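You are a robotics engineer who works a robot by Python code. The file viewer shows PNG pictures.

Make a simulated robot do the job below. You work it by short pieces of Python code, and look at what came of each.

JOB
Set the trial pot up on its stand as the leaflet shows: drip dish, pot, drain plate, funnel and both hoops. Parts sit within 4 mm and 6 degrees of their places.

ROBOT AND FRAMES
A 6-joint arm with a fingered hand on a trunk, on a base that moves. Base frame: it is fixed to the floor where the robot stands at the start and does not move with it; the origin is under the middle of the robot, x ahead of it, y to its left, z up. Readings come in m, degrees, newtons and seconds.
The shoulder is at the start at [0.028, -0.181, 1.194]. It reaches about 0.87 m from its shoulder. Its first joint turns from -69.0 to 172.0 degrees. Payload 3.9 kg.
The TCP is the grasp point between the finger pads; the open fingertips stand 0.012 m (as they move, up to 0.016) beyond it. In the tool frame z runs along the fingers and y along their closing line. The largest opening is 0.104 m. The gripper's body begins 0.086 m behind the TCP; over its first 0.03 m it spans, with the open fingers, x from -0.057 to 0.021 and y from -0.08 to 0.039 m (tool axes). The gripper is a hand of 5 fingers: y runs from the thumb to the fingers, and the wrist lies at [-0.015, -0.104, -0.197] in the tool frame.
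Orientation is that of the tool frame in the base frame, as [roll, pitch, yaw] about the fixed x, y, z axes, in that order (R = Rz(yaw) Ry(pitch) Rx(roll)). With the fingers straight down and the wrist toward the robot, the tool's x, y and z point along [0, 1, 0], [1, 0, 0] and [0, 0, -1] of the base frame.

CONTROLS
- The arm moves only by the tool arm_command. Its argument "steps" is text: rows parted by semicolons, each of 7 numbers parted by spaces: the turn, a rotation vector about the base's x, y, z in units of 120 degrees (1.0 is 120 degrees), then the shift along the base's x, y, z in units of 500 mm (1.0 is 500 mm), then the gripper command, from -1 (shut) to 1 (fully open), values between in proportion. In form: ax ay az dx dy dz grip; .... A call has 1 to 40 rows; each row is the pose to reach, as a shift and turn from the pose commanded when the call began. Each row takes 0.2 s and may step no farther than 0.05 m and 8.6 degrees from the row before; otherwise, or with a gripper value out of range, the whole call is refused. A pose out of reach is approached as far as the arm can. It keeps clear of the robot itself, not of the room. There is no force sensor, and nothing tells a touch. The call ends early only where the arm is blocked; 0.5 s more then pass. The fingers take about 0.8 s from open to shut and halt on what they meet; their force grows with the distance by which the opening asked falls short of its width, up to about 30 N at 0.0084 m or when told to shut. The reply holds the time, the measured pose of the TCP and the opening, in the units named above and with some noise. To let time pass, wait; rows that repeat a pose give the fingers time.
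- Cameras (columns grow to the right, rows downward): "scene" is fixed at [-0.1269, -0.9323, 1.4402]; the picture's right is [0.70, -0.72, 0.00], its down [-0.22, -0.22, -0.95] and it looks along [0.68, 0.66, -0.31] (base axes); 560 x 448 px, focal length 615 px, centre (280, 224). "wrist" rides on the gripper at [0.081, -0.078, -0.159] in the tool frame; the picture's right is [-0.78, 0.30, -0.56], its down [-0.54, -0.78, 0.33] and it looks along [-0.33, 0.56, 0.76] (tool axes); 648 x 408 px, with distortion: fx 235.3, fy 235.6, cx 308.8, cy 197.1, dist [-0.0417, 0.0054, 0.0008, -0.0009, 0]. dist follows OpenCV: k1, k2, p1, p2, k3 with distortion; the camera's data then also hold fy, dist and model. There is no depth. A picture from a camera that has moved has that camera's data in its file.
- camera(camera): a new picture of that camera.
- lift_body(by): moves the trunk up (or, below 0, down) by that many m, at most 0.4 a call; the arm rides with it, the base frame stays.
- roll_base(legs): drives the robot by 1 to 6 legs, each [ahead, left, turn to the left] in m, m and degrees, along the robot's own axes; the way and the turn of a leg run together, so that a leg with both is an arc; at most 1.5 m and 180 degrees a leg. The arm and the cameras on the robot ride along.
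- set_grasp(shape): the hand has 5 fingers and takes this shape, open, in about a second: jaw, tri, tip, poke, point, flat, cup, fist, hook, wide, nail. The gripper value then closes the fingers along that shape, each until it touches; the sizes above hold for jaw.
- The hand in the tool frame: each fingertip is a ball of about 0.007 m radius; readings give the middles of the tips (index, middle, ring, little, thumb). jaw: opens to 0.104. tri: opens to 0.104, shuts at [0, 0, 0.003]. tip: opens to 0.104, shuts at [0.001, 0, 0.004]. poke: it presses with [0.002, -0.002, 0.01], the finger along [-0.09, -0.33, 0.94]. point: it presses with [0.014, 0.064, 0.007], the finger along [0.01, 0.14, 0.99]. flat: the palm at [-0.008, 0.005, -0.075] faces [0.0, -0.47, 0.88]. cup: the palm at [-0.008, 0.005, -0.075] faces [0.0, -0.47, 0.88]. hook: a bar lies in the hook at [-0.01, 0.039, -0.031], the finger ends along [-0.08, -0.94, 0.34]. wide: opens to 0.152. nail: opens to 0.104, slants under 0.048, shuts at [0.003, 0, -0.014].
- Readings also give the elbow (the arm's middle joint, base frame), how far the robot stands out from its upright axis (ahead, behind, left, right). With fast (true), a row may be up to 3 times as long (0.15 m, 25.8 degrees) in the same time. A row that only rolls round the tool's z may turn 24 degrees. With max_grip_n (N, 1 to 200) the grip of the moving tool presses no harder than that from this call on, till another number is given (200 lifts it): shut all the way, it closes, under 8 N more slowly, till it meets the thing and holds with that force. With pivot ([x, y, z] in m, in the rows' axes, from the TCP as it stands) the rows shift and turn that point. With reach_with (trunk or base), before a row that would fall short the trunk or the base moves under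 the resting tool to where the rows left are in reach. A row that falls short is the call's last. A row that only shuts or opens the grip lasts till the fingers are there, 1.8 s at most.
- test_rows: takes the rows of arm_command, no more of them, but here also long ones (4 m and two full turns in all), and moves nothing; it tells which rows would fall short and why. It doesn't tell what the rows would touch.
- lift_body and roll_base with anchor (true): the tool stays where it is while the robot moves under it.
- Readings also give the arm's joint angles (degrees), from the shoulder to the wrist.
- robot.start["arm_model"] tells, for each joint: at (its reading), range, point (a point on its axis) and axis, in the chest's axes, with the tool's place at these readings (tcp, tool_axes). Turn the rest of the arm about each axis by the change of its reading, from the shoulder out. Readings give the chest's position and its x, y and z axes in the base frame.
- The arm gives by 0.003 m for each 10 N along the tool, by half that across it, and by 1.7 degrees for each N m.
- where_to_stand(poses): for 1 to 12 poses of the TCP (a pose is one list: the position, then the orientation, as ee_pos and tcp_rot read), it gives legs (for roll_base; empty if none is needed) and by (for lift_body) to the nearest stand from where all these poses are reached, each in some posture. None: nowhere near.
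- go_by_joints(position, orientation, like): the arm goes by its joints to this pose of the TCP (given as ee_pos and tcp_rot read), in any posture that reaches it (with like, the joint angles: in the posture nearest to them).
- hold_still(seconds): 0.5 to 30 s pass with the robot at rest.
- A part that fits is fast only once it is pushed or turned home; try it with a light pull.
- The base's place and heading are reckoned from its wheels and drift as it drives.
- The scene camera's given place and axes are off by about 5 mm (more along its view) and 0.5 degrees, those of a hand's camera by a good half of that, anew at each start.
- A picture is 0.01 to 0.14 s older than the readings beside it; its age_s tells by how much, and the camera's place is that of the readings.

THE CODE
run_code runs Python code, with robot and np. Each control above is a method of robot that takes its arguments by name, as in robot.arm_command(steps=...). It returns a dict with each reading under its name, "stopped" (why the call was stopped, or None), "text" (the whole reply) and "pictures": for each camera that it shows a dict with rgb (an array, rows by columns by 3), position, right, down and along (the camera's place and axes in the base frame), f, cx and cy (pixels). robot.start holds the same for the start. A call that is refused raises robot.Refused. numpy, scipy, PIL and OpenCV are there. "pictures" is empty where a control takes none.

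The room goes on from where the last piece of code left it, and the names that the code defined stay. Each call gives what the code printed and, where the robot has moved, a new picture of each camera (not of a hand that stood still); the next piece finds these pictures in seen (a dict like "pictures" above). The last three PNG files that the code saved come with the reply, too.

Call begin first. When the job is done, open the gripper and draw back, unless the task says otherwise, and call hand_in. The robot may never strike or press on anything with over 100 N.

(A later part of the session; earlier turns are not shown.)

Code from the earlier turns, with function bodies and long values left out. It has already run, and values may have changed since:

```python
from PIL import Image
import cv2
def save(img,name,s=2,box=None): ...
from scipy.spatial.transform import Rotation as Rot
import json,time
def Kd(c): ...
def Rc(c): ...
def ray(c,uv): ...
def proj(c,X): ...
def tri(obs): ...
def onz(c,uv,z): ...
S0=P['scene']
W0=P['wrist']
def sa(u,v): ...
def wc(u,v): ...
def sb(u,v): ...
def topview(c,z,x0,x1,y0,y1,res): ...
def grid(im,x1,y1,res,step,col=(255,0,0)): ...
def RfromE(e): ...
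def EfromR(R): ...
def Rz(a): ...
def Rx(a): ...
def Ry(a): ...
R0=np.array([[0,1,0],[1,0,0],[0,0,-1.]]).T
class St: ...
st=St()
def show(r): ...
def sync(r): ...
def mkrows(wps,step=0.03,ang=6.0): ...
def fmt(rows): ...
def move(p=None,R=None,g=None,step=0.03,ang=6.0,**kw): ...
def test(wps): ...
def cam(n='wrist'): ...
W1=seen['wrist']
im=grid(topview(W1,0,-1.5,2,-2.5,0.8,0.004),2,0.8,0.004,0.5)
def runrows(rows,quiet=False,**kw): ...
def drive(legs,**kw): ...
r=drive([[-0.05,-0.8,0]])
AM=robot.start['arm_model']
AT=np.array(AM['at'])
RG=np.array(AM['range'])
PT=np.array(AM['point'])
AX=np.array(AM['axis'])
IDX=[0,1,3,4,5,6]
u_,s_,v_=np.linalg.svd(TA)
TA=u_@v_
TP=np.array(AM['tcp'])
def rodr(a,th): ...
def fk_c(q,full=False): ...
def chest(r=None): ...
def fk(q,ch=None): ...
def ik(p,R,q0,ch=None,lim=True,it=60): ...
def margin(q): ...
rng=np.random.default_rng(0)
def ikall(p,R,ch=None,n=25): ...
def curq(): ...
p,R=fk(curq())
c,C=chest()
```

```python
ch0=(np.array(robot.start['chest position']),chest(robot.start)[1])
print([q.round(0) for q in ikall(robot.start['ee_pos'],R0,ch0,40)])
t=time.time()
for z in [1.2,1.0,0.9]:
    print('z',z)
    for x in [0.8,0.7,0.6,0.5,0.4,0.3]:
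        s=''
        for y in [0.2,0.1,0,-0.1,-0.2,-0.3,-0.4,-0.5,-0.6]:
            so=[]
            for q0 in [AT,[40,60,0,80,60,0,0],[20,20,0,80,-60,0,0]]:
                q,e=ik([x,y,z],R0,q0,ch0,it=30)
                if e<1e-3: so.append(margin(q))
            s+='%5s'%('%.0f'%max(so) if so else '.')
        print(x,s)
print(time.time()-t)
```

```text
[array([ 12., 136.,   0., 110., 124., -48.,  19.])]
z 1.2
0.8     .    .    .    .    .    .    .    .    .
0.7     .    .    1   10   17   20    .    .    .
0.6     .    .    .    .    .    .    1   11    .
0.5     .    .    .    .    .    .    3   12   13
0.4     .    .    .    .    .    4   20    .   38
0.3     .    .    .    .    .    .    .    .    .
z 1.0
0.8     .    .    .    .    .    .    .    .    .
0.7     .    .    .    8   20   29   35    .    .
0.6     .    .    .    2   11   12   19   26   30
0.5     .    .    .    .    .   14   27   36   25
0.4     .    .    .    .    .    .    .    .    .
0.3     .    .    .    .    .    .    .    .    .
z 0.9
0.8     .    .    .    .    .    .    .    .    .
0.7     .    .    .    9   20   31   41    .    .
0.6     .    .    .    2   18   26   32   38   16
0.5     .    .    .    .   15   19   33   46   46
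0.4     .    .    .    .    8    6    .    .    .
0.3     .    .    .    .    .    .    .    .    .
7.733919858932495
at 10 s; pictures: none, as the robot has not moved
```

```python
def brodr(a,th):
    K=np.array([[0,-a[2],a[1]],[a[2],0,-a[0]],[-a[1],a[0],0]])
    return np.eye(3)+np.sin(th)[:,None,None]*K+(1-np.cos(th))[:,None,None]*(K@K)
def bfk(Q):
    n=len(Q);R=np.tile(np.eye(3),(n,1,1));t=np.zeros((n,3));pts=[];axs=[]
    for i in IDX:
        pts.append(R@PT[i]+t);axs.append(R@AX[i])
        Ri=brodr(AX[i],np.radians(Q[:,i]-AT[i])); ti=PT[i]-Ri@PT[i]
        t=np.einsum('nij,nj->ni',R,ti)+t;R=R@Ri
    return R@TP+t,R@TA,np.stack(pts,1),np.stack(axs,1)
def bik(Pc,Rt,Q,it=40):
    Q=Q.copy()
    for k in range(it+1):
        pp,RR,pts,axs=bfk(Q)
        e=np.c_[Pc-pp,0.3*Rot.from_matrix(Rt@RR.transpose(0,2,1)).as_rotvec()]
        if k==it: break
        J=np.concatenate([np.cross(axs,pp[:,None]-pts),0.3*axs],2).transpose(0,2,1)
        JT=J.transpose(0,2,1)
        dq=np.linalg.solve(JT@J+1e-4*np.eye(6),(JT@e[:,:,None]))[:,:,0]
        m=np.abs(dq).max(1,keepdims=True); dq*=np.minimum(1,0.5/np.maximum(m,1e-9))
        Q[:,IDX]+=np.degrees(dq)
        Q=(Q+180)%360-180
        if k>it//2: Q=np.clip(Q,RG[:,0],RG[:,1])
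    return Q,np.linalg.norm(e,axis=1)
def ikmany(poses,ch=None,ns=24):
    c,C=ch or chest()
    Pc=np.array([C.T@(np.array(p)-c) for p,R in poses]);Rt=np.array([C.T@R for p,R in poses])
    n=len(poses)
    Q0=RG[:,0]+rng.random((n*ns,7))*(RG[:,1]-RG[:,0])
    Q,e=bik(np.repeat(Pc,ns,0),np.repeat(Rt,ns,0),Q0)
    out=[]
    for i in range(n):
        so=[]
        for q,ee in zip(Q[i*ns:(i+1)*ns],e[i*ns:(i+1)*ns]):
            if ee<1e-3 and not any(np.abs(q-s).max()<3 for s in so): so.append(q)
        so.sort(key=lambda q:-margin(q)); out.append(so)
    return out
def chart(R,z,ch=ch0,xs=np.arange(0.85,0.15,-0.1),ys=np.arange(0.3,-0.75,-0.1)):
    o=ikmany([([x,y,z],R) for x in xs for y in ys],ch); k=0
    print('z=%.2f'%z,''.join('%6.1f'%y for y in ys))
    for x in xs:
        s='%6.2f '%x
        for y in ys:
            so=o[k];k+=1
            s+='%6s'%(('%.0f%s'%(margin(so[0]),('+' if so[0][4]>0 else '-')+('p' if so[0][5]>0 else 'n'))) if so else '.')
        print(s)
t=time.time()
chart(R0,1.2);chart(R0,0.95)
chart(Rz(45)@R0,0.95)
chart(Ry(-45)@R0,0.95)
print(time.time()-t)
```

```text
z=1.20    0.3   0.2   0.1  -0.0  -0.1  -0.2  -0.3  -0.4  -0.5  -0.6  -0.7
  0.85      .     .     .     .     .     .     .     .     .     .     .
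  0.75      .     .     .     .     .     .     .     .     .     .     .
  0.65      .     .     .     .   7-n   4-n   6+n  13+n     .     .     .
  0.55      .     .     .     .     .     .     .   6-p  16-p  18+n     .
  0.45      .     .     .     .     .     .   6-p  17+n  27+n  28-p     .
  0.35      .     .     .     .     .     .  19-p     .     .     .  36+n
  0.25      .     .     .     .     .   6-p     .     .     .     .     .
z=0.95    0.3   0.2   0.1  -0.0  -0.1  -0.2  -0.3  -0.4  -0.5  -0.6  -0.7
  0.85      .     .     .     .     .     .     .     .     .     .     .
  0.75      .     .     .     .  11-n  20-n  26+n     .     .     .     .
  0.65      .     .     .     .   6-n  19-n  26+n  31+n  39+n     .     .
  0.55      .     .     .     .     .  12-n  14+n  23+n  32+n  36+n     .
  0.45      .     .     .     .     .   9-p  14-p  12-p     .  30-p  39+n
  0.35      .     .     .     .     .   2-p     .     .     .     .     .
  0.25      .     .     .     .     .     .     .     .     .     .     .
z=0.95    0.3   0.2   0.1  -0.0  -0.1  -0.2  -0.3  -0.4  -0.5  -0.6  -0.7
  0.85      .     .     .     .     .     .     .     .     .     .     .
  0.75      .     .     .     .     .     .     .     .     .     .     .
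  0.65      .     .     .   5-p  16+n  24-p  28-p  25+n     .     .     .
  0.55      .     .     .   3-p  15-p  18-p  22-p  23-p  22-p     .     .
  0.45      .     .     .     .   8-p  16-p  30-p  39-p  35+n  18-p     .
  0.35      .     .     .     .   3-p   3-n     .     .     .     .     .
  0.25      .     .     .     .     .     .     .     .     .     .  20-p
z=0.95    0.3   0.2   0.1  -0.0  -0.1  -0.2  -0.3  -0.4  -0.5  -0.6  -0.7
  0.85      .     .     .     .     .     .     .     .     .     .     .
  0.75      .     .     .   1+p   7-n  19-n  32+n  44+n  43+n     .     .
  0.65      .     .     .     .     .  18-n  36+n  51+n  63+n  53+n     .
  0.55      .     .     .     .     .  15-n  25+n  35+n  24+p  61-p  33+n
  0.45      .     .     .     .     .   3+n  16-n     .     .     .  52+p
  0.35      .     .     .     .     .     .     .     .     .     .     .
  0.25      .     .     .     .     .     .     .     .     .     .     .
1.961625099182129
at 10 s; pictures: none, as the robot has not moved
```

```python
def vline(obs):
    A=np.zeros((2,2));b=np.zeros(2)
    for c,uv in obs:
        o,v=ray(c,uv); v=v[:2]/np.linalg.norm(v[:2]); M=np.eye(2)-np.outer(v,v);A+=M;b+=M@o[:2]
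    return np.linalg.solve(A,b)
RU=Rz(-11.0)  # room axes -> base
def uv2(p): return RU.T@np.r_[p[:2],0]
pp=vline([(S0,sb(1045,400)),(W0,wc(950,115))]); print('rack post',pp,uv2(pp))
X,e=tri([(S0,sb(1246,555)),(W0,wc(921,295))]);print('easel top corner',X,e,RU.T@X)
X,e=tri([(S0,sb(1334,840)),(W0,wc(812,358))]);print('easel foot corner',X,e,RU.T@X)
Rt=RfromE(robot.start['tcp_rot']); CAMP=Rt.T@(W0['position']-robot.start['ee_pos']); CAMR=Rt.T@Rc(W0); print(CAMP,CAMR)
def chest_at(x,y,h,rel=None):
    rel=rel or (ch0[0]-np.array([0.0032,0.0001,0]),ch0[1])
    return np.array([x,y,0])+Rz(h)@rel[0],Rz(h)@rel[1]
def viewposes(cpos,target,pix=(215,165),rolls=range(0,360,15)):
    d=np.array(target)-cpos; d=d/np.linalg.norm(d)
    a=np.array([(pix[0]-308.8)/235.3,(pix[1]-197.1)/235.6,1]); a=CAMR@a/np.linalg.norm(a)
    Rb=Rot.align_vectors([d],[a])[0].as_matrix()
    out=[]
    for ro in rolls:
        R=rodr(d,np.radians(ro))@Rb; out.append((np.array(cpos)-R@CAMP,R))
    return out
tg=RU@np.array([1.03,-0.165,0.96]); cp=tg+RU@np.array([0.25,0,0.16])
vp=viewposes(cp,tg)
for (u,v) in [(1.0,-0.8),(1.2,-0.8),(1.4,-0.8)]:
  b=RU@np.array([u,v,0])
  for h in [60,79,100,120,140]:
    o=ikmany(vp,chest_at(b[0],b[1],h),12)
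    res=[(int(margin(s[0])),i) for i,s in enumerate(o) if s]
    print(u,v,h,res)
for i,(p,R) in enumerate(vp): print(i,(RU.T@p).round(2),(RU.T@R[:,2]).round(2))
```

```text
rack post [ 0.7472293  -0.39725753] [ 0.8093009  -0.24738072  0.        ]
easel top corner [ 0.83518297 -0.50780298  1.12238813] [array([ 0.8, -1.3]), array([-1. ,  0.6])] [ 0.91673168 -0.33911279  1.12238813]
easel foot corner [ 0.98193905 -0.5386765   0.86034687] [array([ 0.2, -0.2]), array([-0.1,  0.1])] [ 1.06668239 -0.3414167   0.86034687]
[ 0.0791     -0.08117808 -0.15925856] [[-0.77576455 -0.53596464 -0.33306347]
 [ 0.29711795 -0.77589079  0.55651991]
 [-0.55669587  0.33276928  0.76115328]]
1.0 -0.8 60 [(9, 0), (4, 1), (0, 2), (0, 5), (6, 6), (8, 23)]
1.0 -0.8 79 [(6, 0), (3, 1), (0, 2), (0, 7), (3, 8), (3, 9), (11, 21), (13, 22), (9, 23)]
1.0 -0.8 100 [(36, 0), (37, 1), (36, 2), (25, 3), (32, 4), (27, 5), (22, 6), (17, 7), (13, 8), (10, 9), (7, 10), (8, 11), (8, 12), (17, 18), (19, 19), (22, 20), (26, 21), (29, 22), (33, 23)]
1.0 -0.8 120 [(37, 10), (37, 11), (27, 12), (22, 13), (22, 14), (24, 15), (28, 16), (34, 17), (20, 18)]
1.0 -0.8 140 []
1.2 -0.8 60 [(3, 0), (1, 1), (0, 2), (6, 22), (5, 23)]
1.2 -0.8 79 [(12, 0), (8, 1), (6, 2), (4, 3), (4, 4), (6, 5), (9, 6), (13, 7), (15, 8), (10, 9), (18, 19), (18, 20), (17, 21), (21, 22), (16, 23)]
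1.2 -0.8 100 [(22, 0), (18, 1), (15, 2), (13, 3), (11, 4), (10, 5), (10, 6), (12, 7), (14, 8), (16, 9), (19, 10), (22, 11), (20, 12), (23, 13), (25, 14), (26, 15), (27, 16), (27, 17), (27, 18), (26, 19), (25, 20), (23, 21), (27, 22), (25, 23)]
1.2 -0.8 120 [(46, 4), (42, 5), (36, 6), (35, 7), (31, 8), (28, 9), (28, 10), (28, 11), (29, 12), (30, 13), (33, 14), (36, 15), (39, 16), (44, 17), (50, 18), (53, 19), (47, 20), (39, 21), (30, 22)]
1.2 -0.8 140 []
1.4 -0.8 60 []
1.4 -0.8 79 [(1, 0), (6, 21), (5, 22), (3, 23)]
1.4 -0.8 100 [(24, 0), (21, 1), (19, 2), (18, 3), (17, 4), (17, 5), (17, 6), (18, 7), (19, 8), (13, 9), (21, 18), (21, 19), (19, 20), (28, 21), (27, 22), (25, 23)]
1.4 -0.8 120 [(33, 0), (30, 1), (26, 2), (24, 3), (22, 4), (22, 5), (23, 6), (24, 7), (27, 8), (29, 9), (32, 10), (30, 11), (32, 12), (35, 13), (36, 14), (38, 15), (39, 16), (39, 17), (39, 18), (39, 19), (37, 20), (41, 21), (40, 22), (37, 23)]
1.4 -0.8 140 [(43, 3), (47, 4), (48, 5), (43, 6), (40, 7), (41, 8), (40, 9), (41, 10), (42, 11), (44, 12), (47, 13), (51, 14), (56, 15), (61, 16), (57, 17), (52, 18), (46, 19), (12, 20)]
0 [ 1.15 -0.25  1.  ] [-0.95 -0.28 -0.11]
1 [ 1.14 -0.25  1.02] [-0.98 -0.16 -0.07]
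2 [ 1.13 -0.25  1.03] [-1.   -0.04 -0.04]
3 [ 1.12 -0.25  1.05] [-0.99  0.1  -0.05]
4 [ 1.1  -0.24  1.07] [-0.97  0.22 -0.08]
5 [ 1.1  -0.22  1.08] [-0.93  0.33 -0.15]
6 [ 1.09 -0.2   1.09] [-0.88  0.42 -0.23]
7 [ 1.09 -0.18  1.1 ] [-0.82  0.48 -0.33]
8 [ 1.09 -0.15  1.1 ] [-0.75  0.5  -0.44]
9 [ 1.09 -0.13  1.09] [-0.68  0.49 -0.55]
10 [ 1.09 -0.11  1.08] [-0.61  0.45 -0.65]
11 [ 1.1  -0.1   1.07] [-0.55  0.38 -0.74]
12 [ 1.11 -0.08  1.05] [-0.5   0.28 -0.82]
13 [ 1.13 -0.08  1.04] [-0.47  0.16 -0.87]
14 [ 1.14 -0.08  1.02] [-0.46  0.04 -0.89]
15 [ 1.15 -0.08  1.  ] [-0.46 -0.1  -0.88]
16 [ 1.16 -0.09  0.98] [-0.48 -0.22 -0.85]
17 [ 1.17 -0.11  0.97] [-0.52 -0.33 -0.79]
18 [ 1.18 -0.13  0.96] [-0.58 -0.42 -0.7 ]
19 [ 1.18 -0.15  0.95] [-0.64 -0.48 -0.6 ]
20 [ 1.18 -0.18  0.95] [-0.71 -0.5  -0.5 ]
21 [ 1.18 -0.2   0.96] [-0.78 -0.49 -0.39]
22 [ 1.17 -0.22  0.97] [-0.85 -0.45 -0.28]
23 [ 1.16 -0.23  0.98] [-0.91 -0.38 -0.19]
at 10 s; pictures: none, as the robot has not moved
```

```python
def base(): return np.array(st.last['robot x, y, heading'])
def turn_to(h,**kw):
    d=(h-base()[2]+180)%360-180
    return drive([[0,0,float(d)]],**kw)
def slide_to(x,y,**kw):
    b=base(); d=Rz(-b[2])@np.array([x-b[0],y-b[1],0]); return drive([[float(d[0]),float(d[1]),0]],**kw)
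r=turn_to(110)
b=RU@np.array([0.6,-0.8,0]); r=slide_to(b[0],b[1])
```

```text
t 15.3 pos [0.225, -0.2957, 1.2785] rot [179.8, -0.6, 145.2] open 0.1035 J [16.9, 147.5, 0.0, 118.1, 110.6, -67.6, 78.9] base [-0.0526, -0.7928, 108.2] stopped None
t 19.4 pos [0.7054, -0.4035, 1.2785] rot [179.8, -0.7, 145.5] open 0.1035 J [16.9, 147.9, 0.0, 118.2, 110.9, -67.4, 78.9] base [0.4271, -0.8997, 108.4] stopped None
at 19 s; pictures: scene, wrist
```

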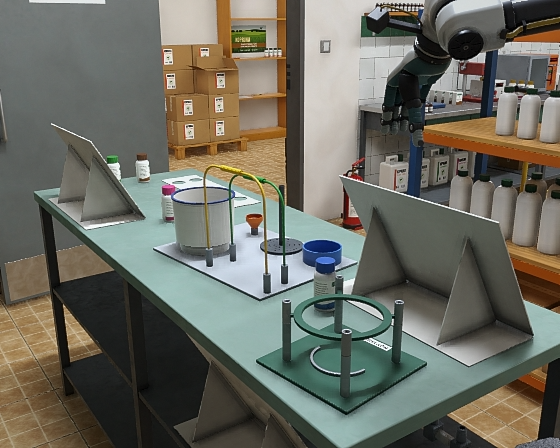

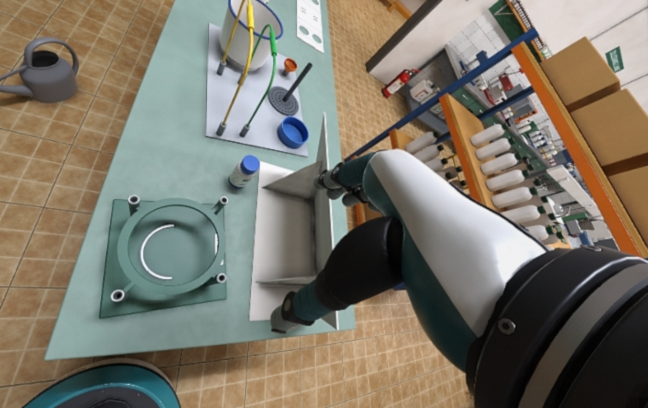

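```python
W2=seen['wrist']; S2=seen['scene']
save(W2['rgb'],'a.png',2.5)
im=grid(topview(W2,0,-0.8,3,-1.5,2,0.004),3,2,0.004,0.5); Image.fromarray(im).save('b.png')
for uv in [(118,295),(221,278),(224,200),(134,200)]: print(onz(W2,uv,0.978))
print(onz(W2,(46,359),0.85),onz(W2,(354,329),0.85))
print('can',onz(W2,(55,90),0.0))
```

```text
[ 0.56297514 -0.40900096  0.978     ]
[ 0.7126977  -0.41212419  0.978     ]
[ 0.73355318 -0.26226116  0.978     ]
[ 0.58285195 -0.26064969  0.978     ]
[ 0.46109314 -0.483286    0.85      ] [ 1.1086196  -0.62889071  0.85      ]
can [0.20118849 0.70138917 0.        ]
at 19 s; pictures: a.png, b.png
```

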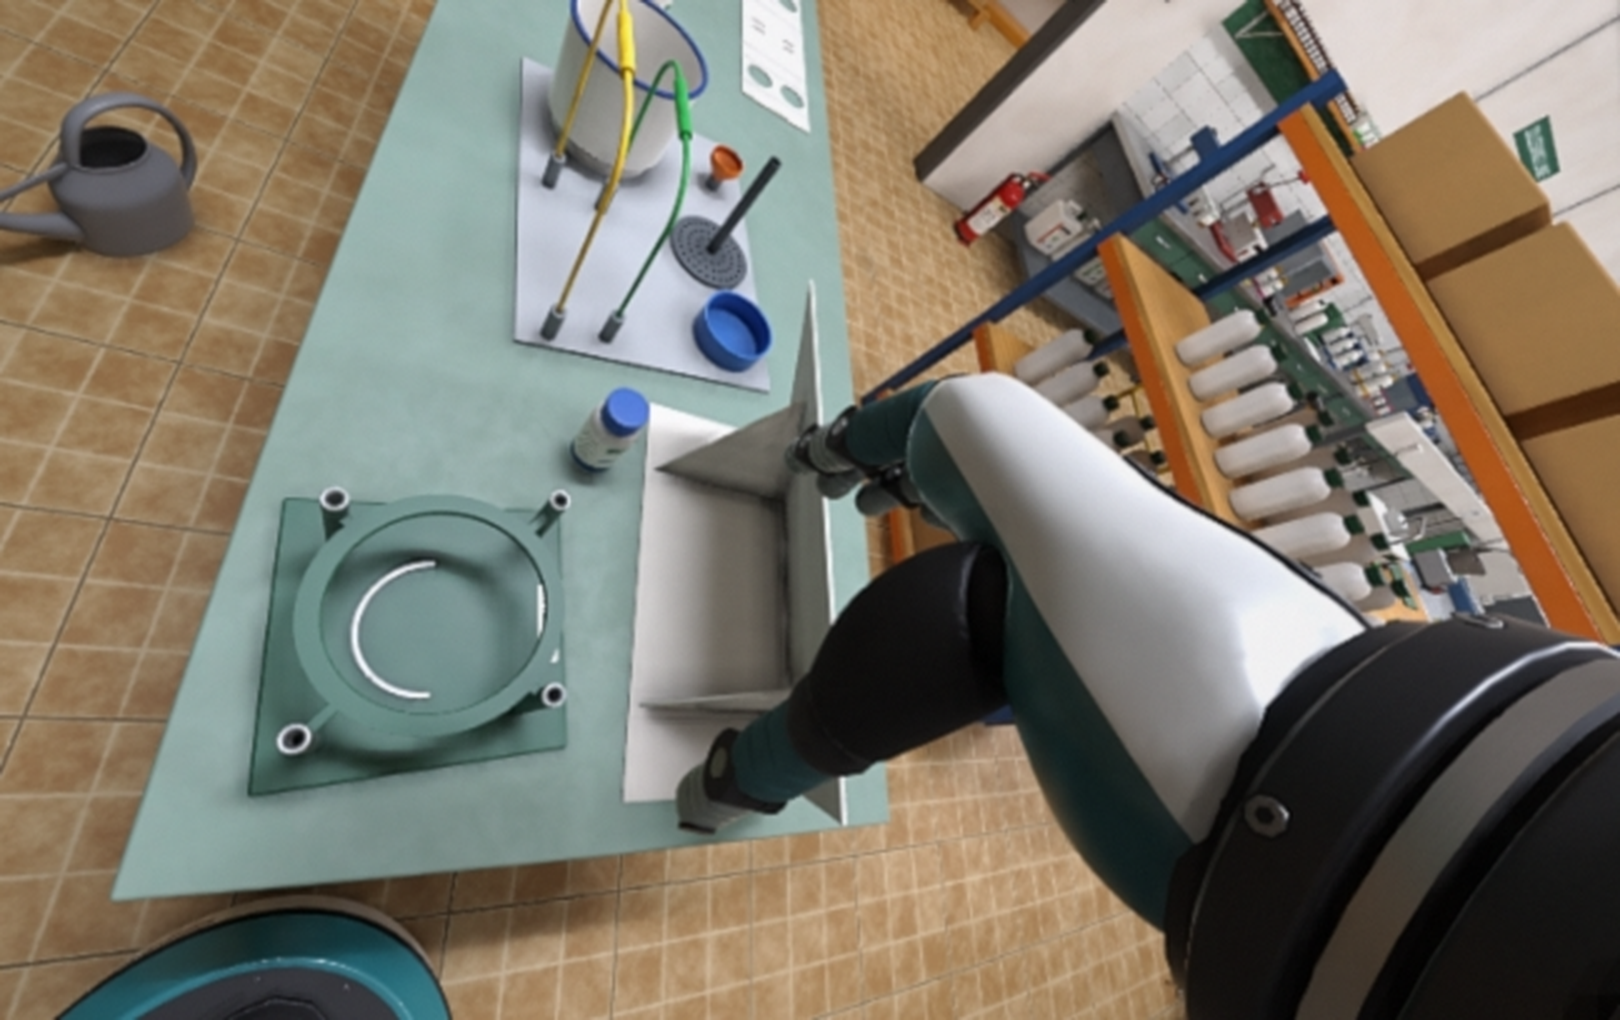

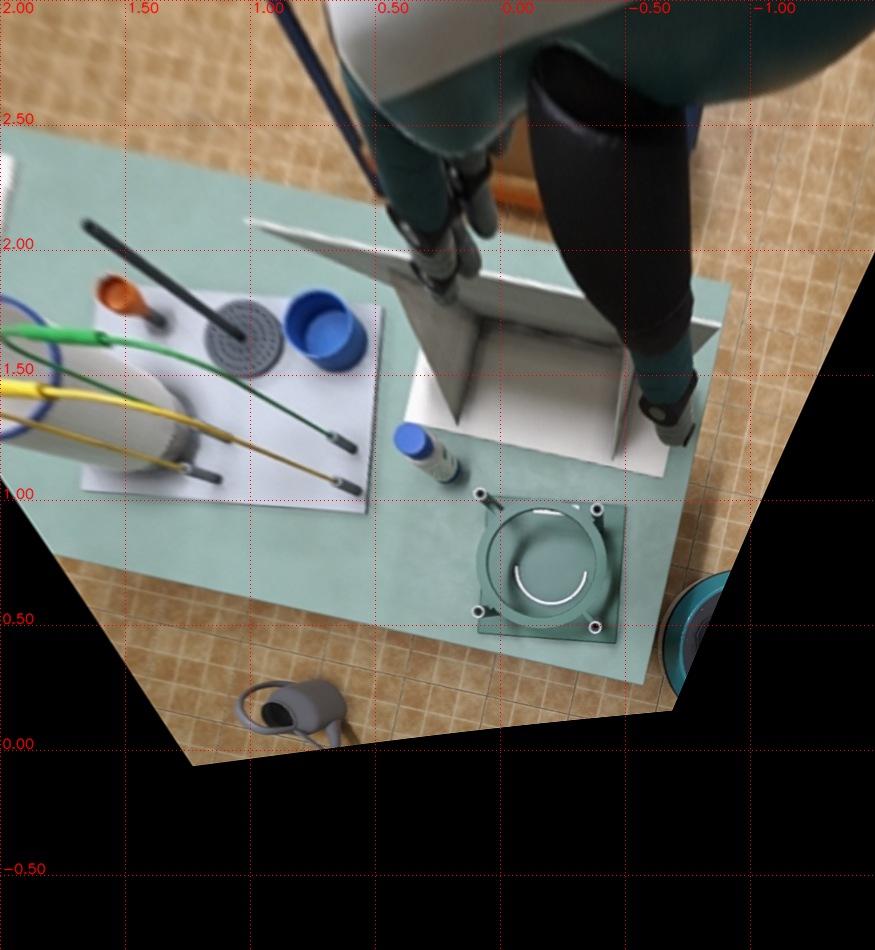

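```python
b=RU@np.array([1.15,-0.8,0]); r=slide_to(b[0],b[1])
def track(wps,q0=None,ch=None,verbose=True):
    rows=mkrows(wps,0.02,5); q=curq() if q0 is None else q0; ms=[]
    for p,R,g in rows:
        q2,e=ik(p,R,q,ch,lim=False,it=20); ms.append((margin(q2) if e<1e-3 else -99,np.abs(q2-q).max())); q=q2
    ms=np.array(ms)
    if verbose: print('margins',ms[:,0].round(0).astype(int).tolist(),'maxstep',ms[:,1].max().round(0),'end',q.round(0))
    return ms[:,0].min(),q
tg=RU@np.array([1.0,-0.165,0.99]); cp=tg+RU@np.array([0.27,0,0.17])
vp=viewposes(cp,tg)
o=ikmany(vp,None,24)
for i,s in enumerate(o): print(i,(RU.T@vp[i][0]).round(2),[(q.round(0).astype(int).tolist()) for q in s])
```

```text
t 24.0 pos [1.2539, -0.5072, 1.2785] rot [179.8, -0.7, 145.7] open 0.1035 J [16.9, 147.8, 0.0, 118.2, 110.9, -67.4, 78.9] base [0.9792, -1.0069, 108.5] stopped None
0 [ 1.14 -0.25  1.04] [[-30, 111, 0, 102, -5, 35, -132], [23, 56, 0, 90, -82, 80, -86], [19, 63, 0, 115, 99, -72, 116], [-30, 134, 0, 98, -158, -39, 43]]
1 [ 1.13 -0.25  1.06] [[-26, 112, 0, 104, -8, 37, -111], [25, 55, 0, 93, -83, 83, -67], [21, 63, 0, 117, 100, -74, 135], [-27, 136, 0, 101, -159, -40, 61]]
2 [ 1.12 -0.25  1.08] [[-25, 114, 0, 105, -7, 38, -95], [29, 52, 0, 94, -84, 87, -48], [26, 59, 0, 118, 100, -79, 153], [-25, 139, 0, 101, -157, -42, 77]]
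3 [ 1.11 -0.25  1.09] [[-24, 118, 0, 105, -1, 40, -81], [35, 48, 0, 93, -85, 92, -30], [-24, 142, 0, 100, -153, -46, 92], [32, 55, 0, 117, 99, -86, 171]]
4 [ 1.09 -0.24  1.11] [[-24, 123, 0, 105, 7, 42, -70], [41, 44, 0, 90, -87, 97, -14], [-25, 146, 0, 97, -149, -51, 108], [38, 49, 0, 115, 98, -91, -171]]
5 [ 1.09 -0.22  1.12] [[-25, 128, 0, 102, 16, 46, -59], [44, 44, 0, 111, 97, -96, -156], [46, 41, 0, 86, -89, 100, 1]]
6 [ 1.08 -0.2   1.13] [[49, 40, 0, 106, 95, -99, -142], [-27, 133, 0, 98, 23, 50, -48], [52, 37, 0, 80, -92, 102, 15]]
7 [ 1.08 -0.18  1.14] [[54, 36, 0, 99, 93, -101, -129], [56, 35, 0, 74, -94, 102, 27], [-31, 137, 0, 93, 30, 54, -35]]
8 [ 1.08 -0.16  1.14] [[58, 34, 0, 92, 90, -102, -118], [60, 33, 0, 66, -96, 102, 38], [-35, 140, 0, 87, 36, 59, -22]]
9 [ 1.08 -0.13  1.14] [[64, 33, 0, 58, -98, 101, 48], [61, 32, 0, 85, 87, -102, -108], [-39, 142, 0, 80, 40, 63, -9]]
10 [ 1.08 -0.11  1.13] [[67, 32, 0, 50, -99, 100, 57], [64, 31, 0, 77, 85, -101, -98], [-44, 143, 0, 73, 44, 66, 5]]
11 [ 1.09 -0.1   1.11] [[69, 32, 0, 43, -101, 98, 66], [66, 31, 0, 70, 83, -99, -89], [-49, 144, 0, 66, 48, 69, 20]]
12 [ 1.1  -0.08  1.1 ] [[71, 33, 0, 36, -102, 96, 76], [67, 31, 0, 64, 81, -98, -79], [-54, 144, 0, 61, 51, 70, 34]]
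13 [ 1.12 -0.08  1.08] [[72, 33, 0, 31, -103, 93, 86], [67, 32, 0, 60, 80, -96, -69], [-58, 144, 0, 57, 53, 71, 47]]
14 [ 1.13 -0.08  1.06] [[70, 34, 0, 29, -102, 92, 98], [66, 33, 0, 58, 80, -94, -57], [-61, 143, 0, 55, 54, 70, 60]]
15 [ 1.14 -0.08  1.04] [[67, 36, 0, 30, -101, 90, 111], [62, 34, 0, 60, 80, -92, -43], [-62, 141, 0, 57, 54, 68, 72]]
16 [ 1.15 -0.09  1.02] [[61, 37, 0, 35, -99, 88, 127], [57, 36, 0, 64, 82, -90, -28], [-61, 139, 0, 61, 53, 65, 83]]
17 [ 1.16 -0.11  1.01] [[55, 39, 0, 42, -96, 87, 143], [51, 39, 0, 69, 83, -88, -12], [-59, 137, 0, 66, 52, 60, 95], [-62, 146, 0, 44, -128, -70, -65]]
18 [ 1.16 -0.13  1.  ] [[45, 42, 0, 76, 85, -85, 5], [48, 41, 0, 49, -94, 85, 161], [-56, 133, 0, 73, 49, 55, 107], [-59, 144, 0, 52, -131, -65, -54]]
19 [ 1.17 -0.15  0.99] [[38, 45, 0, 84, 88, -82, 23], [-53, 130, 0, 80, 44, 49, 121], [-55, 142, 0, 61, -134, -60, -42]]
20 [ 1.17 -0.17  0.99] [[32, 49, 0, 91, 90, -79, 41], [-48, 125, 0, 86, 37, 44, 137], [35, 47, 0, 65, -89, 82, -163], [-50, 139, 0, 70, -138, -54, -29]]
21 [ 1.17 -0.2   1.  ] [[26, 53, 0, 98, 92, -76, 60], [29, 50, 0, 73, -86, 80, -144], [-44, 121, 0, 92, 28, 39, 157], [-45, 137, 0, 78, -143, -49, -14]]
22 [ 1.16 -0.22  1.01] [[21, 57, 0, 105, 95, -74, 79], [25, 53, 0, 80, -84, 79, -125], [-40, 135, 0, 86, -148, -45, 4]]
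23 [ 1.15 -0.23  1.02] [[23, 55, 0, 86, -83, 79, -106], [19, 61, 0, 110, 97, -72, 97], [-34, 113, 0, 99, 4, 35, -155], [-35, 134, 0, 93, -154, -41, 23]]
at 24 s; pictures: scene, wrist
```

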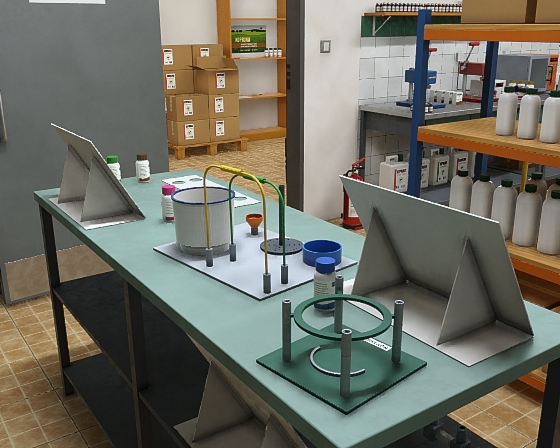

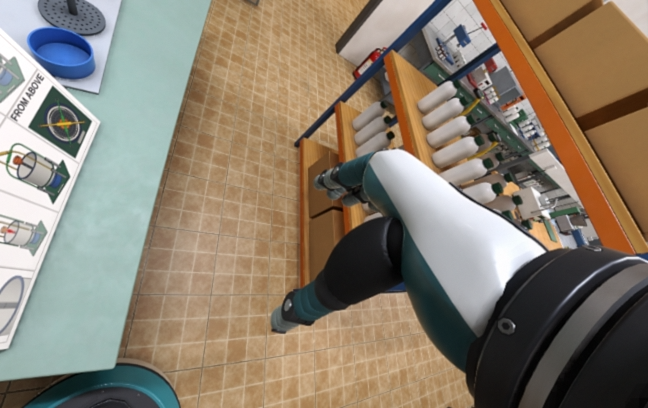

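```python
def joints_w(q,ch=None):
    c,C=ch or chest(); p,R,pts,axs=fk_c(q,True); return pts@C.T+c
for i in [6,9,12,15]:
    for q in o[i]:
        J=joints_w(q); print(i,q.round(0),'elbow',(RU.T@J[2]).round(2),'wrist',(RU.T@J[4]).round(2))
p,R=vp[12]
safe=p+RU@np.array([0.18,-0.03,0.15])
so=ikmany([(safe,R)],None,40)[0]
for q in so:
    J=joints_w(q); print(q.round(0),'elbow',(RU.T@J[2]).round(2),'wrist',(RU.T@J[4]).round(2))
track([(safe,R,1)])
```

```text
6 [  49.   40.    0.  106.   95.  -99. -142.] elbow [ 1.38 -0.41  1.04] wrist [ 1.27 -0.21  1.25]
6 [-27. 133.   0.  98.  23.  50. -48.] elbow [ 1.44 -0.45  1.37] wrist [ 1.27 -0.21  1.25]
6 [ 52.  37.   0.  80. -92. 102.  15.] elbow [ 1.37 -0.4   1.04] wrist [ 1.27 -0.21  1.25]
9 [ 64.  33.   0.  58. -98. 101.  48.] elbow [ 1.33 -0.38  1.08] wrist [ 1.26 -0.14  1.26]
9 [  61.   32.    0.   85.   87. -102. -108.] elbow [ 1.33 -0.38  1.07] wrist [ 1.26 -0.14  1.26]
9 [-39. 142.   0.  80.  40.  63.  -9.] elbow [ 1.38 -0.41  1.36] wrist [ 1.26 -0.14  1.26]
12 [  71.   33.    0.   36. -102.   96.   76.] elbow [ 1.32 -0.37  1.11] wrist [ 1.29 -0.08  1.22]
12 [ 67.  31.   0.  64.  81. -98. -79.] elbow [ 1.31 -0.37  1.09] wrist [ 1.29 -0.08  1.22]
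12 [-54. 144.   0.  61.  51.  70.  34.] elbow [ 1.35 -0.38  1.31] wrist [ 1.29 -0.08  1.22]
15 [  67.   36.    0.   30. -101.   90.  111.] elbow [ 1.34 -0.37  1.1 ] wrist [ 1.32 -0.08  1.16]
15 [ 62.  34.   0.  60.  80. -92. -43.] elbow [ 1.34 -0.38  1.08] wrist [ 1.32 -0.08  1.16]
15 [-62. 141.   0.  57.  54.  68.  72.] elbow [ 1.36 -0.37  1.27] wrist [ 1.32 -0.08  1.16]
[-37. 128.   0.  43.  28.  93.  52.] elbow [ 1.45 -0.42  1.33] wrist [ 1.47 -0.11  1.37]
[ -41.  139.    0.   26. -142. -102. -114.] elbow [ 1.39 -0.41  1.35] wrist [ 1.47 -0.11  1.37]
margins [4, 7, 10, 14, 18, 22, 22, 22, 23, 24, 25, 26, 28, 30, 32, 35, 38, 30, 13, -1, -12, -20, -27, -33, -38, -43, -48, -54] maxstep 17.0 end [ -41.  139.    0.   26.  218. -102. -114.]
at 24 s; pictures: none, as the robot has not moved
```

```python
def gobj(p,R,like):
    r=robot.go_by_joints(position=[float(v) for v in p],orientation=[float(v) for v in EfromR(R)],like=[float(v) for v in like])
    st.last=r; st.p=np.array(p,float); st.R=R.copy(); show(r)
    if r['stopped'] or np.linalg.norm(st.p-r['ee_pos'])>0.005: print(r['text']); sync(r)
    return r
p,R=vp[9]
safe=p+RU@np.array([0.14,-0.06,0.06])
so=ikmany([(safe,R)],None,40)[0]
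for q in so: print(q.round(0))
q=min(so,key=lambda q:np.abs(q-np.array([-39,142,0,80,40,63,-9])).max())
r=gobj(safe,R,q)
```

```text
[-11. 114.   0.  84.   0.  69.  15.]
[  53.   63.    0.   95.  119.  -95. -105.]
[ 57.  54.   0.  71. -74. 105.  56.]
[ -11.  132.    0.   80. -163.  -73. -162.]
t 28.8 pos [1.1596, -0.421, 1.1959] rot [-173.5, 57.3, -39.3] open 0.1039 J [-9.6, 113.8, 0.0, 84.8, -1.0, 68.8, 16.2] base [0.9788, -1.0068, 108.5] stopped None
at 29 s; pictures: scene, wrist
```

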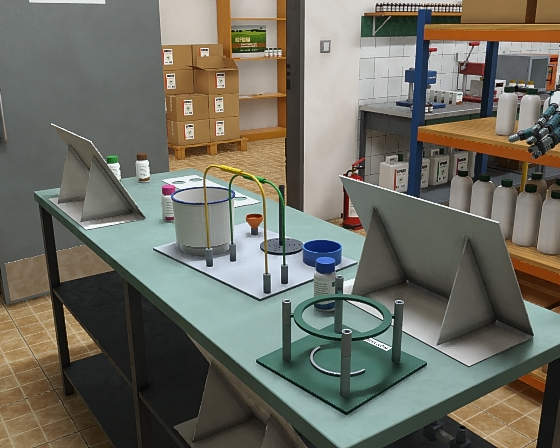

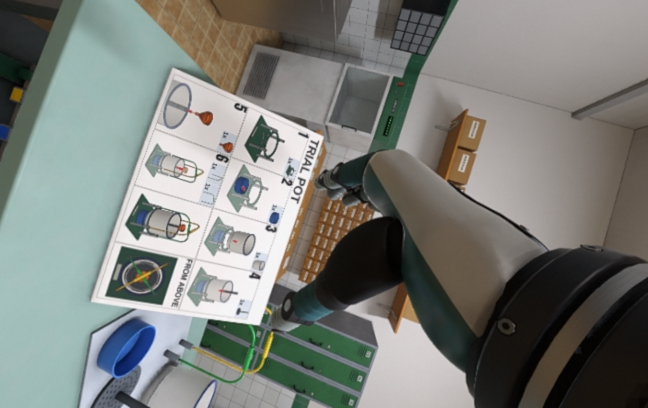

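```python
def planeview(c,O,ex,ey,w,h,res):
    a=np.arange(0,w,res);b=np.arange(0,h,res); B,A=np.meshgrid(b,a,indexing='ij')
    X=O+A.reshape(-1,1)*ex+B.reshape(-1,1)*ey
    Y=(X-c['position'])@Rc(c);K,d=Kd(c)
    zz=np.maximum(Y[:,2],1e-3); a=Y[:,0]/zz; b=Y[:,1]/zz; r2=a*a+b*b; f=1+d[0]*r2+d[1]*r2*r2
    u=K[0,0]*(a*f+2*d[2]*a*b+d[3]*(r2+2*a*a))+K[0,2]; v=K[1,1]*(b*f+d[2]*(r2+2*b*b)+2*d[3]*a*b)+K[1,2]
    return cv2.remap(c['rgb'],np.clip(u,-99,2e3).reshape(A.shape).astype('f'),np.clip(v,-99,2e3).reshape(A.shape).astype('f'),cv2.INTER_LANCZOS4)
LO=RU@np.array([0.917,-0.36,1.122]); Lx=RU@np.array([0,1.,0]); Ly=RU@np.array([0.15,0,-0.262]); Ly/=np.linalg.norm(Ly); Ln=np.cross(Ly,Lx)
if Ln[2]<0: Ln=-Ln
def tips(p,R):
    T=np.array(st.last['fingertips']); return p+T@R.T
tg=LO+Lx*0.22+Ly*0.15
for dist in [0.27]:
  vp=viewposes(tg+Ln*dist,tg,pix=(185,200))
  for i in range(5,13):
    p,R=vp[i]; print(i,'clear',((tips(p,R)-LO)@Ln).min().round(3),tips(p,R)[:,2].min().round(3)); track([(p,R,1)])
```

```text
5 clear 0.074 1.01
margins [33, 32, 31, 30, 29, 28, 27, 25, 24, 22, 20, 19, 17, 15, 13, 11] maxstep 6.0 end [-35. 136.   0. 100.  20.  46. -80.]
6 clear 0.074 1.035
margins [32, 31, 30, 28, 26, 24, 22, 20, 17, 15, 12, 10, 7] maxstep 7.0 end [-36. 140.   0.  96.  26.  53. -67.]
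7 clear 0.074 1.061
margins [32, 29, 27, 25, 22, 19, 16, 13, 10, 7, 4] maxstep 7.0 end [-38. 143.   0.  91.  32.  60. -54.]
8 clear 0.074 1.084
margins [31, 28, 26, 23, 20, 17, 14, 11, 7, 4, 1] maxstep 6.0 end [-41. 146.   0.  85.  38.  67. -41.]
9 clear 0.074 1.103
margins [31, 27, 24, 21, 18, 15, 12, 8, 5, 2, -1] maxstep 5.0 end [-45. 148.   0.  78.  45.  72. -27.]
10 clear 0.074 1.116
margins [30, 27, 23, 20, 16, 13, 10, 7, 4, 1, -2] maxstep 6.0 end [-50. 149.   0.  70.  51.  77. -13.]
11 clear 0.074 1.101
margins [30, 26, 22, 19, 15, 12, 9, 5, 2, -1, -3] maxstep 7.0 end [-56. 150.   0.  62.  57.  80.   2.]
12 clear 0.074 1.083
margins [30, 26, 23, 19, 16, 13, 10, 7, 4, 1, -1, -4] maxstep 7.0 end [-62. 151.   0.  54.  63.  82.  17.]
at 29 s; pictures: none, as the robot has not moved
```

```python
p,R=vp[7]; r=move(p,R)
L1=cam()
Image.fromarray(planeview(L1,LO-0.02*Lx-0.02*Ly,Lx,Ly,0.5,0.34,0.0003)).save('a.png')
```

```text
t 30.9 pos [0.9849, -0.4, 1.0999] rot [-115.8, 51.5, 42.3] open 0.1039 J [-37.7, 143.0, 0.0, 91.8, 32.0, 60.2, -54.2] base [0.9788, -1.0068, 108.5] stopped None
at 31 s; pictures: scene, wrist, a.png
```

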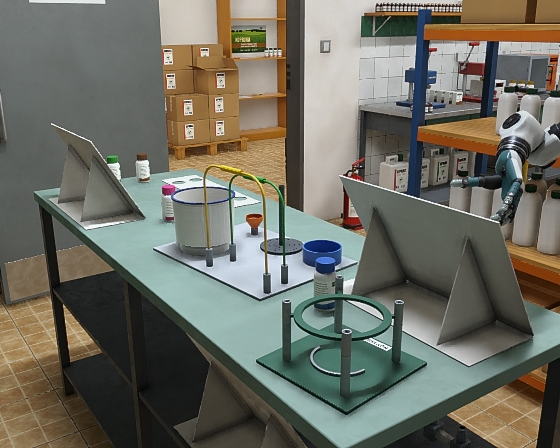

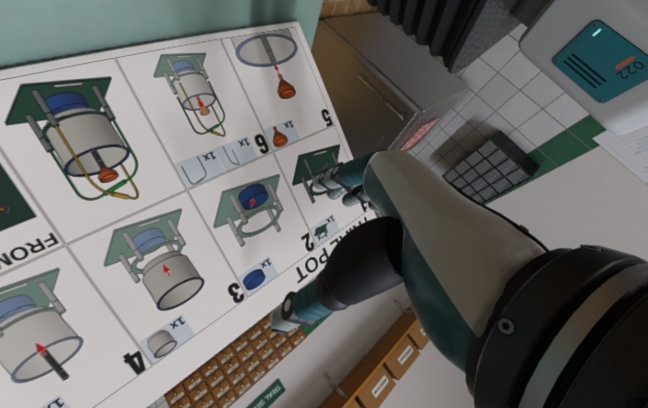

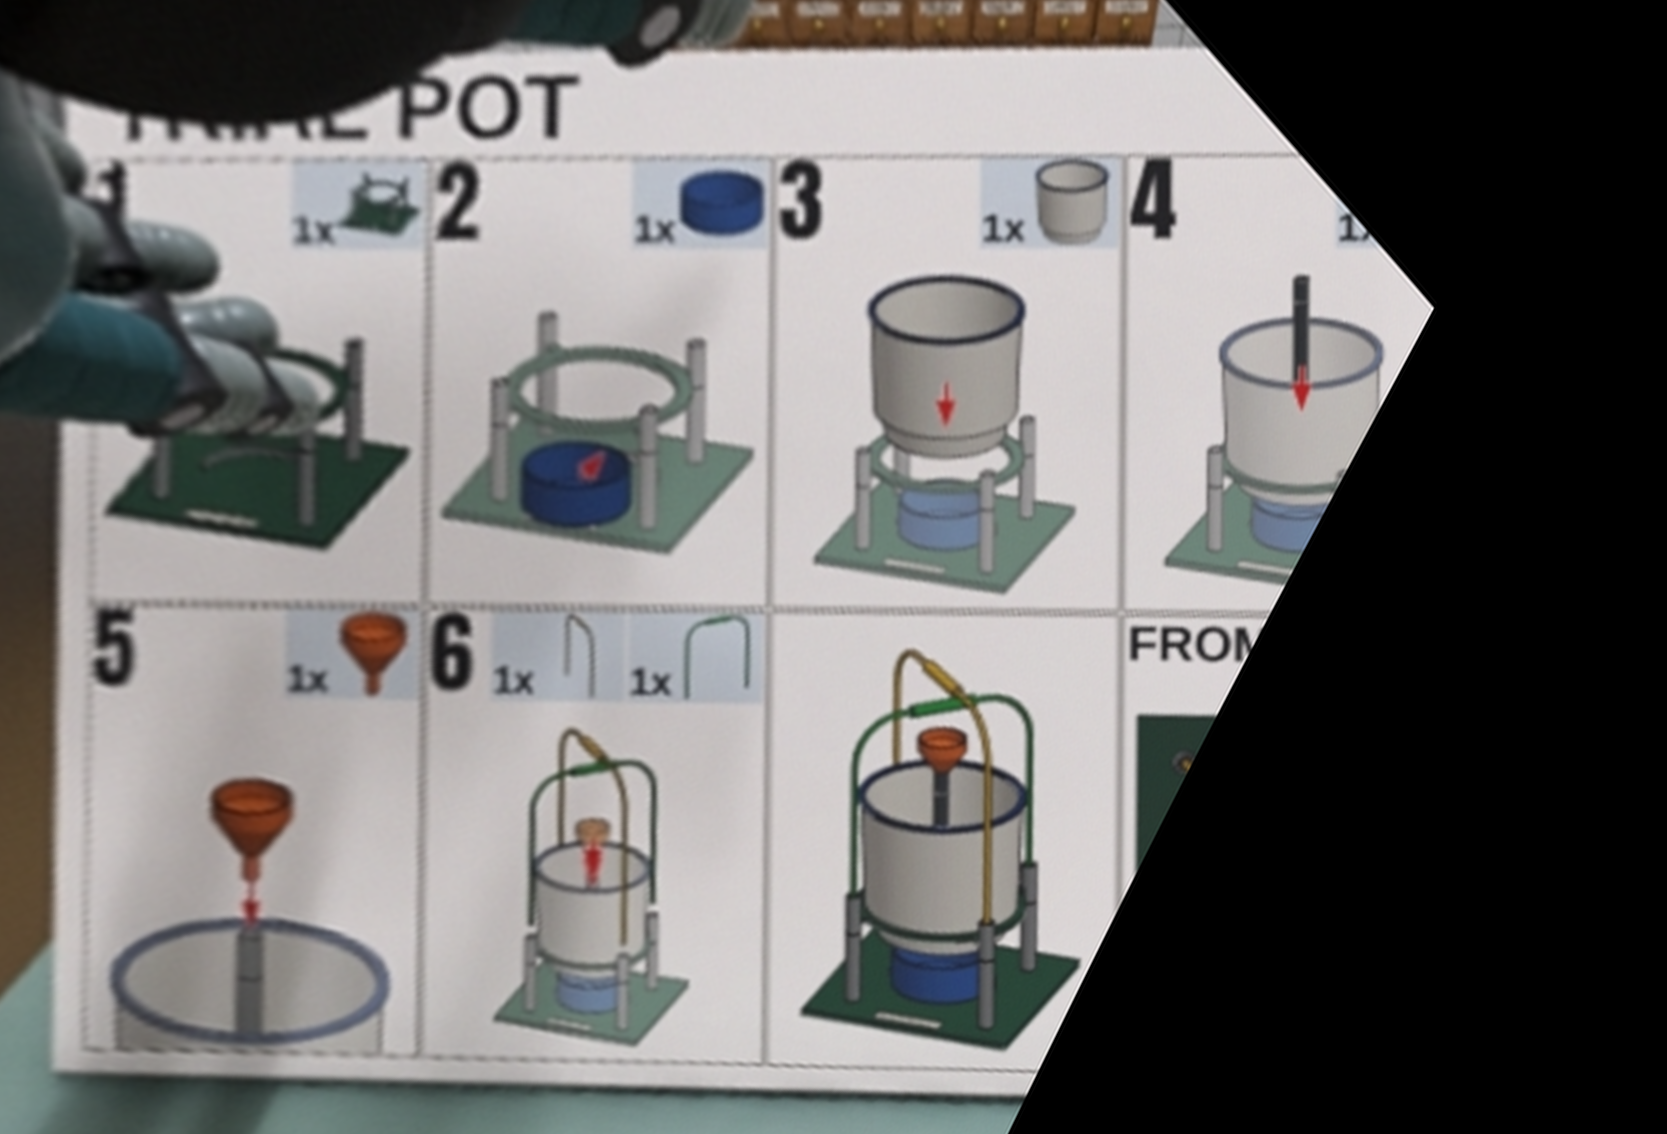

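```python
tg=LO+Lx*0.37+Ly*0.17
cp=LO+Lx*0.24+Ly*0.17+Ln*0.25
vp=viewposes(cp,tg,pix=(150,200))
best=[]
for i in range(0,14):
    p,R=vp[i]; m,q=track([(p,R,1)],verbose=False); cl=((tips(p,R)-LO)@Ln).min()
    print(i,round(m),cl.round(3),tips(p,R)[:,2].min().round(3),(RU.T@p).round(2))
```

```text
Traceback (most recent call last):
  File "code21", line 7, in <module>
    p,R=vp[i]; m,q=track([(p,R,1)],verbose=False); cl=((tips(p,R)-LO)@Ln).min()
                   ~~~~~^^^^^^^^^^^^^^^^^^^^^^^^^
  File "code16", line 4, in track
    rows=mkrows(wps,0.02,5); q=curq() if q0 is None else q0; ms=[]
                               ~~~~^^
  File "code10", line 44, in curq
    def curq(): return np.array(st.last['joint angles'])
                                ~~~~~~~^^^^^^^^^^^^^^^^
KeyError: 'joint angles'
at 31 s; pictures: none, as the robot has not moved
```

```python
print(st.last.keys()); st.last=r
def cam(n='wrist'):
    return robot.camera(camera=n)['pictures'][n]
for i in range(0,14):
    p,R=vp[i]; m,q=track([(p,R,1)],verbose=False); cl=((tips(p,R)-LO)@Ln).min()
    print(i,round(m),cl.round(3),tips(p,R)[:,2].min().round(3),(RU.T@p).round(2))
```

```text
dict_keys(['stopped', 'text', 'taken', 'pictures'])
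0 -15 0.038 0.903 [ 1.08 -0.13  0.97]
1 -3 0.028 0.929 [ 1.06 -0.14  0.99]
2 -1 0.022 0.955 [ 1.04 -0.14  1.01]
3 -1 0.021 0.984 [ 1.03 -0.14  1.04]
4 -2 0.025 1.014 [ 1.03 -0.12  1.06]
5 -2 0.032 1.046 [ 1.02 -0.11  1.09]
6 -2 0.043 1.075 [ 1.03 -0.08  1.1 ]
7 -3 0.056 1.1 [ 1.03 -0.06  1.12]
8 -3 0.07 1.12 [ 1.04 -0.03  1.12]
9 -3 0.086 1.11 [ 1.06 -0.01  1.13]
10 -2 0.102 1.093 [1.08 0.01 1.12]
11 -2 0.117 1.072 [1.09 0.03 1.11]
12 -2 0.13 1.048 [1.11 0.04 1.09]
13 -2 0.141 1.023 [1.13 0.05 1.07]
at 31 s; pictures: none, as the robot has not moved
```

```python
found=None
for back in [0.0,0.02,0.04,0.06]:
    cp=LO+Lx*(0.21-back)+Ly*0.16+Ln*0.26
    vp=viewposes(cp,tg,pix=(100,200))
    for i in range(3,11):
        p,R=vp[i]; m,q=track([(p,R,1)],verbose=False); cl=((tips(p,R)-LO)@Ln).min()
        if m>2 and cl>0.05 and not found: found=(p,R); print(back,i,m,cl)
if found:
    r=move(*found); L2=cam()
    Image.fromarray(planeview(L2,LO+0.2*Lx-0.02*Ly,Lx,Ly,0.26,0.34,0.0003)).save('a.png')
```

```text
0.02 8 2.151783829975898 0.11875740366254592
t 34.0 pos [1.0444, -0.2553, 1.164] rot [136.1, 68.9, -113.7] open 0.1039 J [-39.2, 145.5, 0.0, 93.0, 95.4, 53.0, -37.6] base [0.9788, -1.0068, 108.5] stopped None
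at 34 s; pictures: scene, wrist, a.png
```

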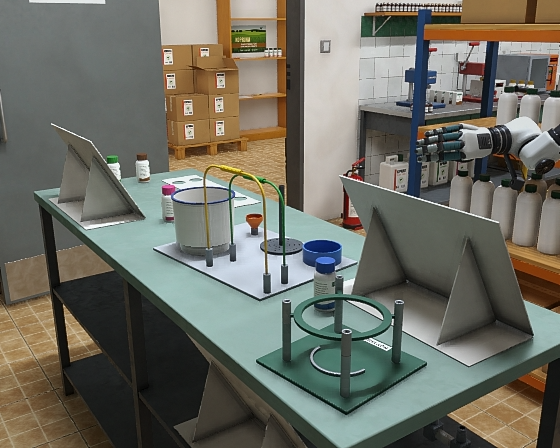

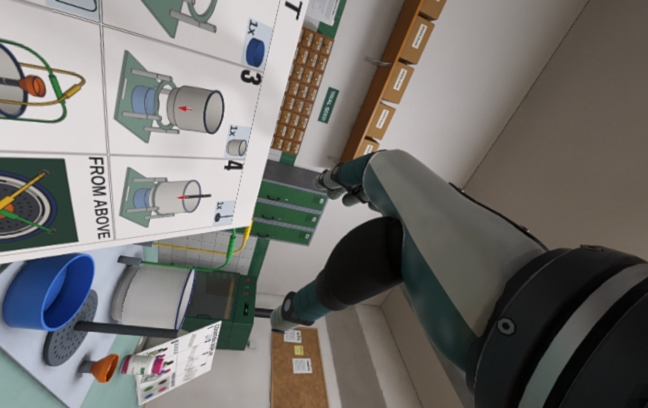

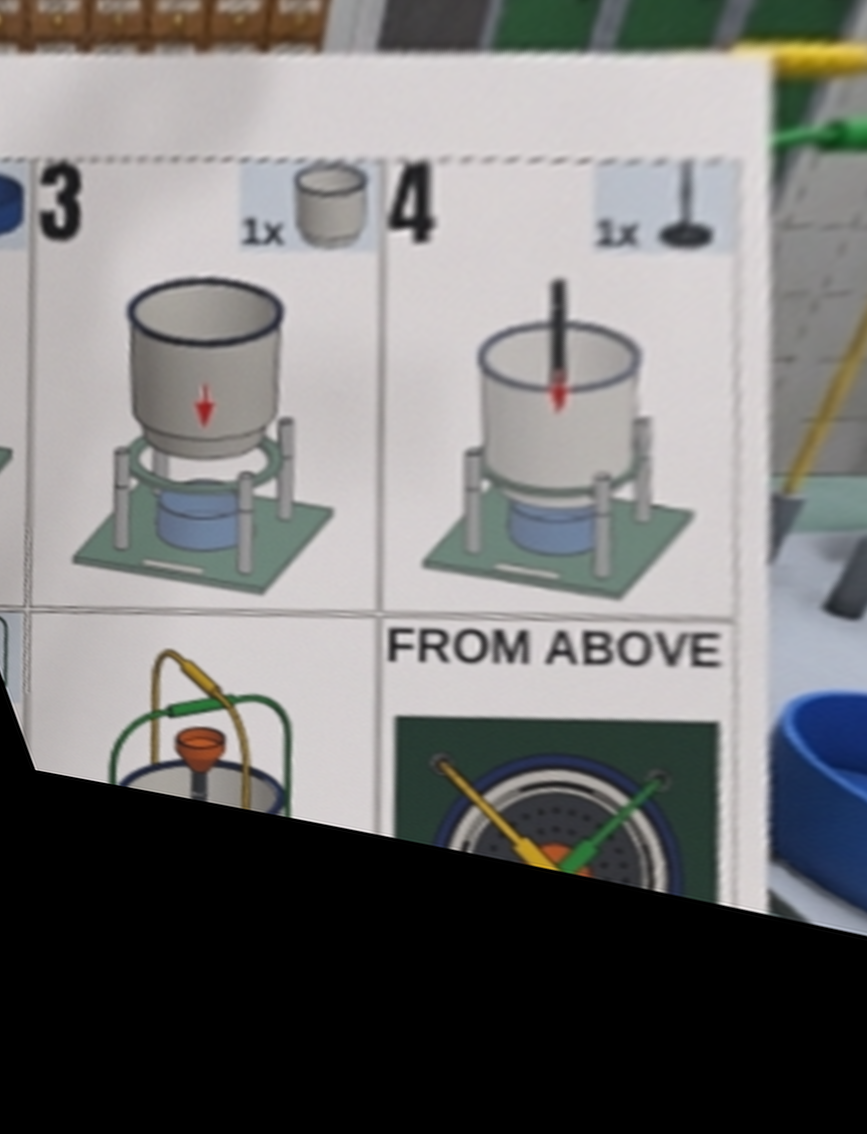

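```python
p=st.p+RU@np.array([0.15,-0.1,0.1])
m,q=track([(p,st.R,1)])
if m>1: r=move(p)
b=base(); Hh=Rz(b[2])
pt=np.r_[b[:2],0]+Hh@np.array([0.5,-0.47,1.27]); Rt=Hh@R0
for q in ikmany([(pt,Rt)],None,60)[0]: print(q.round(0),margin(q))
print(RU.T@pt)
```

```text
margins [6, 9, 14, 18, 23, 29, 36, 42, 44, 48, -99] maxstep 26.0 end [ 23.  81.   0.  91. -36.  44.  54.]
[ -7. 131.   0.  66. -36.  61. 159.] 12.729975446844605
[ -5. 144.   0.  80. 148. -52.  -7.] 3.459402254309566
[ 1.31577858 -0.13492148  1.27      ]
at 34 s; pictures: none, as the robot has not moved
```

```python
p=st.p+RU@np.array([0.12,-0.07,0.08])
m,q=track([(p,st.R,1)])
assert m>1
r=move(p)
pt=np.r_[b[:2],0]+Hh@np.array([0.44,-0.43,1.26])
print(RU.T@pt,[q.round(0) for q in ikmany([(pt,Rt)],None,60)[0]])
r=gobj(pt,Rt,AT)
```

```text
margins [5, 9, 13, 17, 22, 27, 32, 38, 43] maxstep 15.0 end [ -4. 104.   0. 100.  23.  30.   7.]
t 35.7 pos [1.1497, -0.3498, 1.2455] rot [135.9, 68.8, -113.8] open 0.1039 J [-3.9, 105.1, 0.0, 100.6, 25.0, 29.5, 5.6] base [0.9788, -1.0068, 108.5] stopped None
[ 1.31050977 -0.20683977  1.26      ] [array([ 12., 136.,   0., 103., 129., -53.,  12.])]
t 39.2 pos [1.2469, -0.4547, 1.2613] rot [180.0, 0.1, -161.4] open 0.1039 J [12.8, 136.7, 0.0, 103.1, 130.3, -52.8, 11.2] base [0.9788, -1.0068, 108.5] stopped None
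at 39 s; pictures: scene, wrist
```

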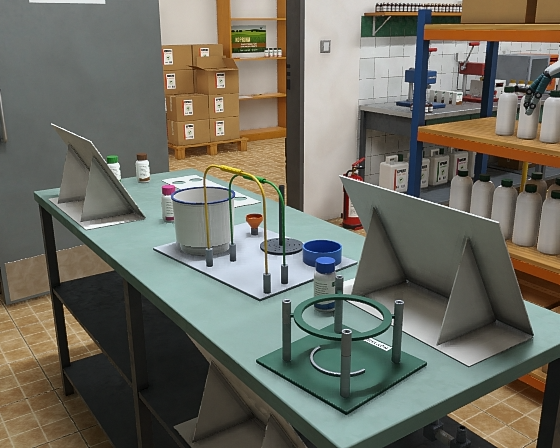

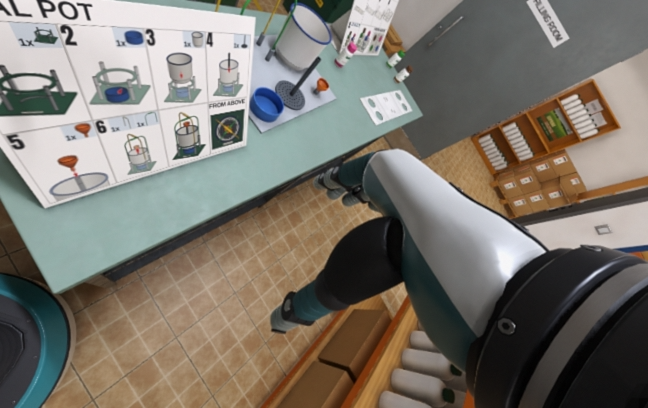

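```python
W3=seen['wrist']
b=RU@np.array([0.1,-0.79,0]); r=slide_to(b[0],b[1]); assert not r['stopped']
b=RU@np.array([0.1,0.1,0]); r=slide_to(b[0],b[1]); assert not r['stopped']
r=turn_to(20)
```

```text
t 44.7 pos [0.229, -0.238, 1.2603] rot [179.9, 0.0, -161.4] open 0.1039 J [12.8, 136.5, 0.0, 103.0, 130.2, -52.9, 11.1] base [-0.0393, -0.7917, 108.7] stopped None
t 50.0 pos [0.3777, 0.6328, 1.2604] rot [179.9, 0.1, -161.2] open 0.1039 J [13.0, 136.7, 0.0, 103.3, 130.3, -52.9, 11.3] base [0.108, 0.0772, 108.9] stopped None
t 54.3 pos [0.6701, -0.1781, 1.2603] rot [-180.0, 0.2, 110.1] open 0.1039 J [12.8, 136.7, 0.0, 103.1, 130.3, -52.8, 11.2] base [0.1084, 0.0798, 19.9] stopped None
at 54 s; pictures: scene, wrist
```

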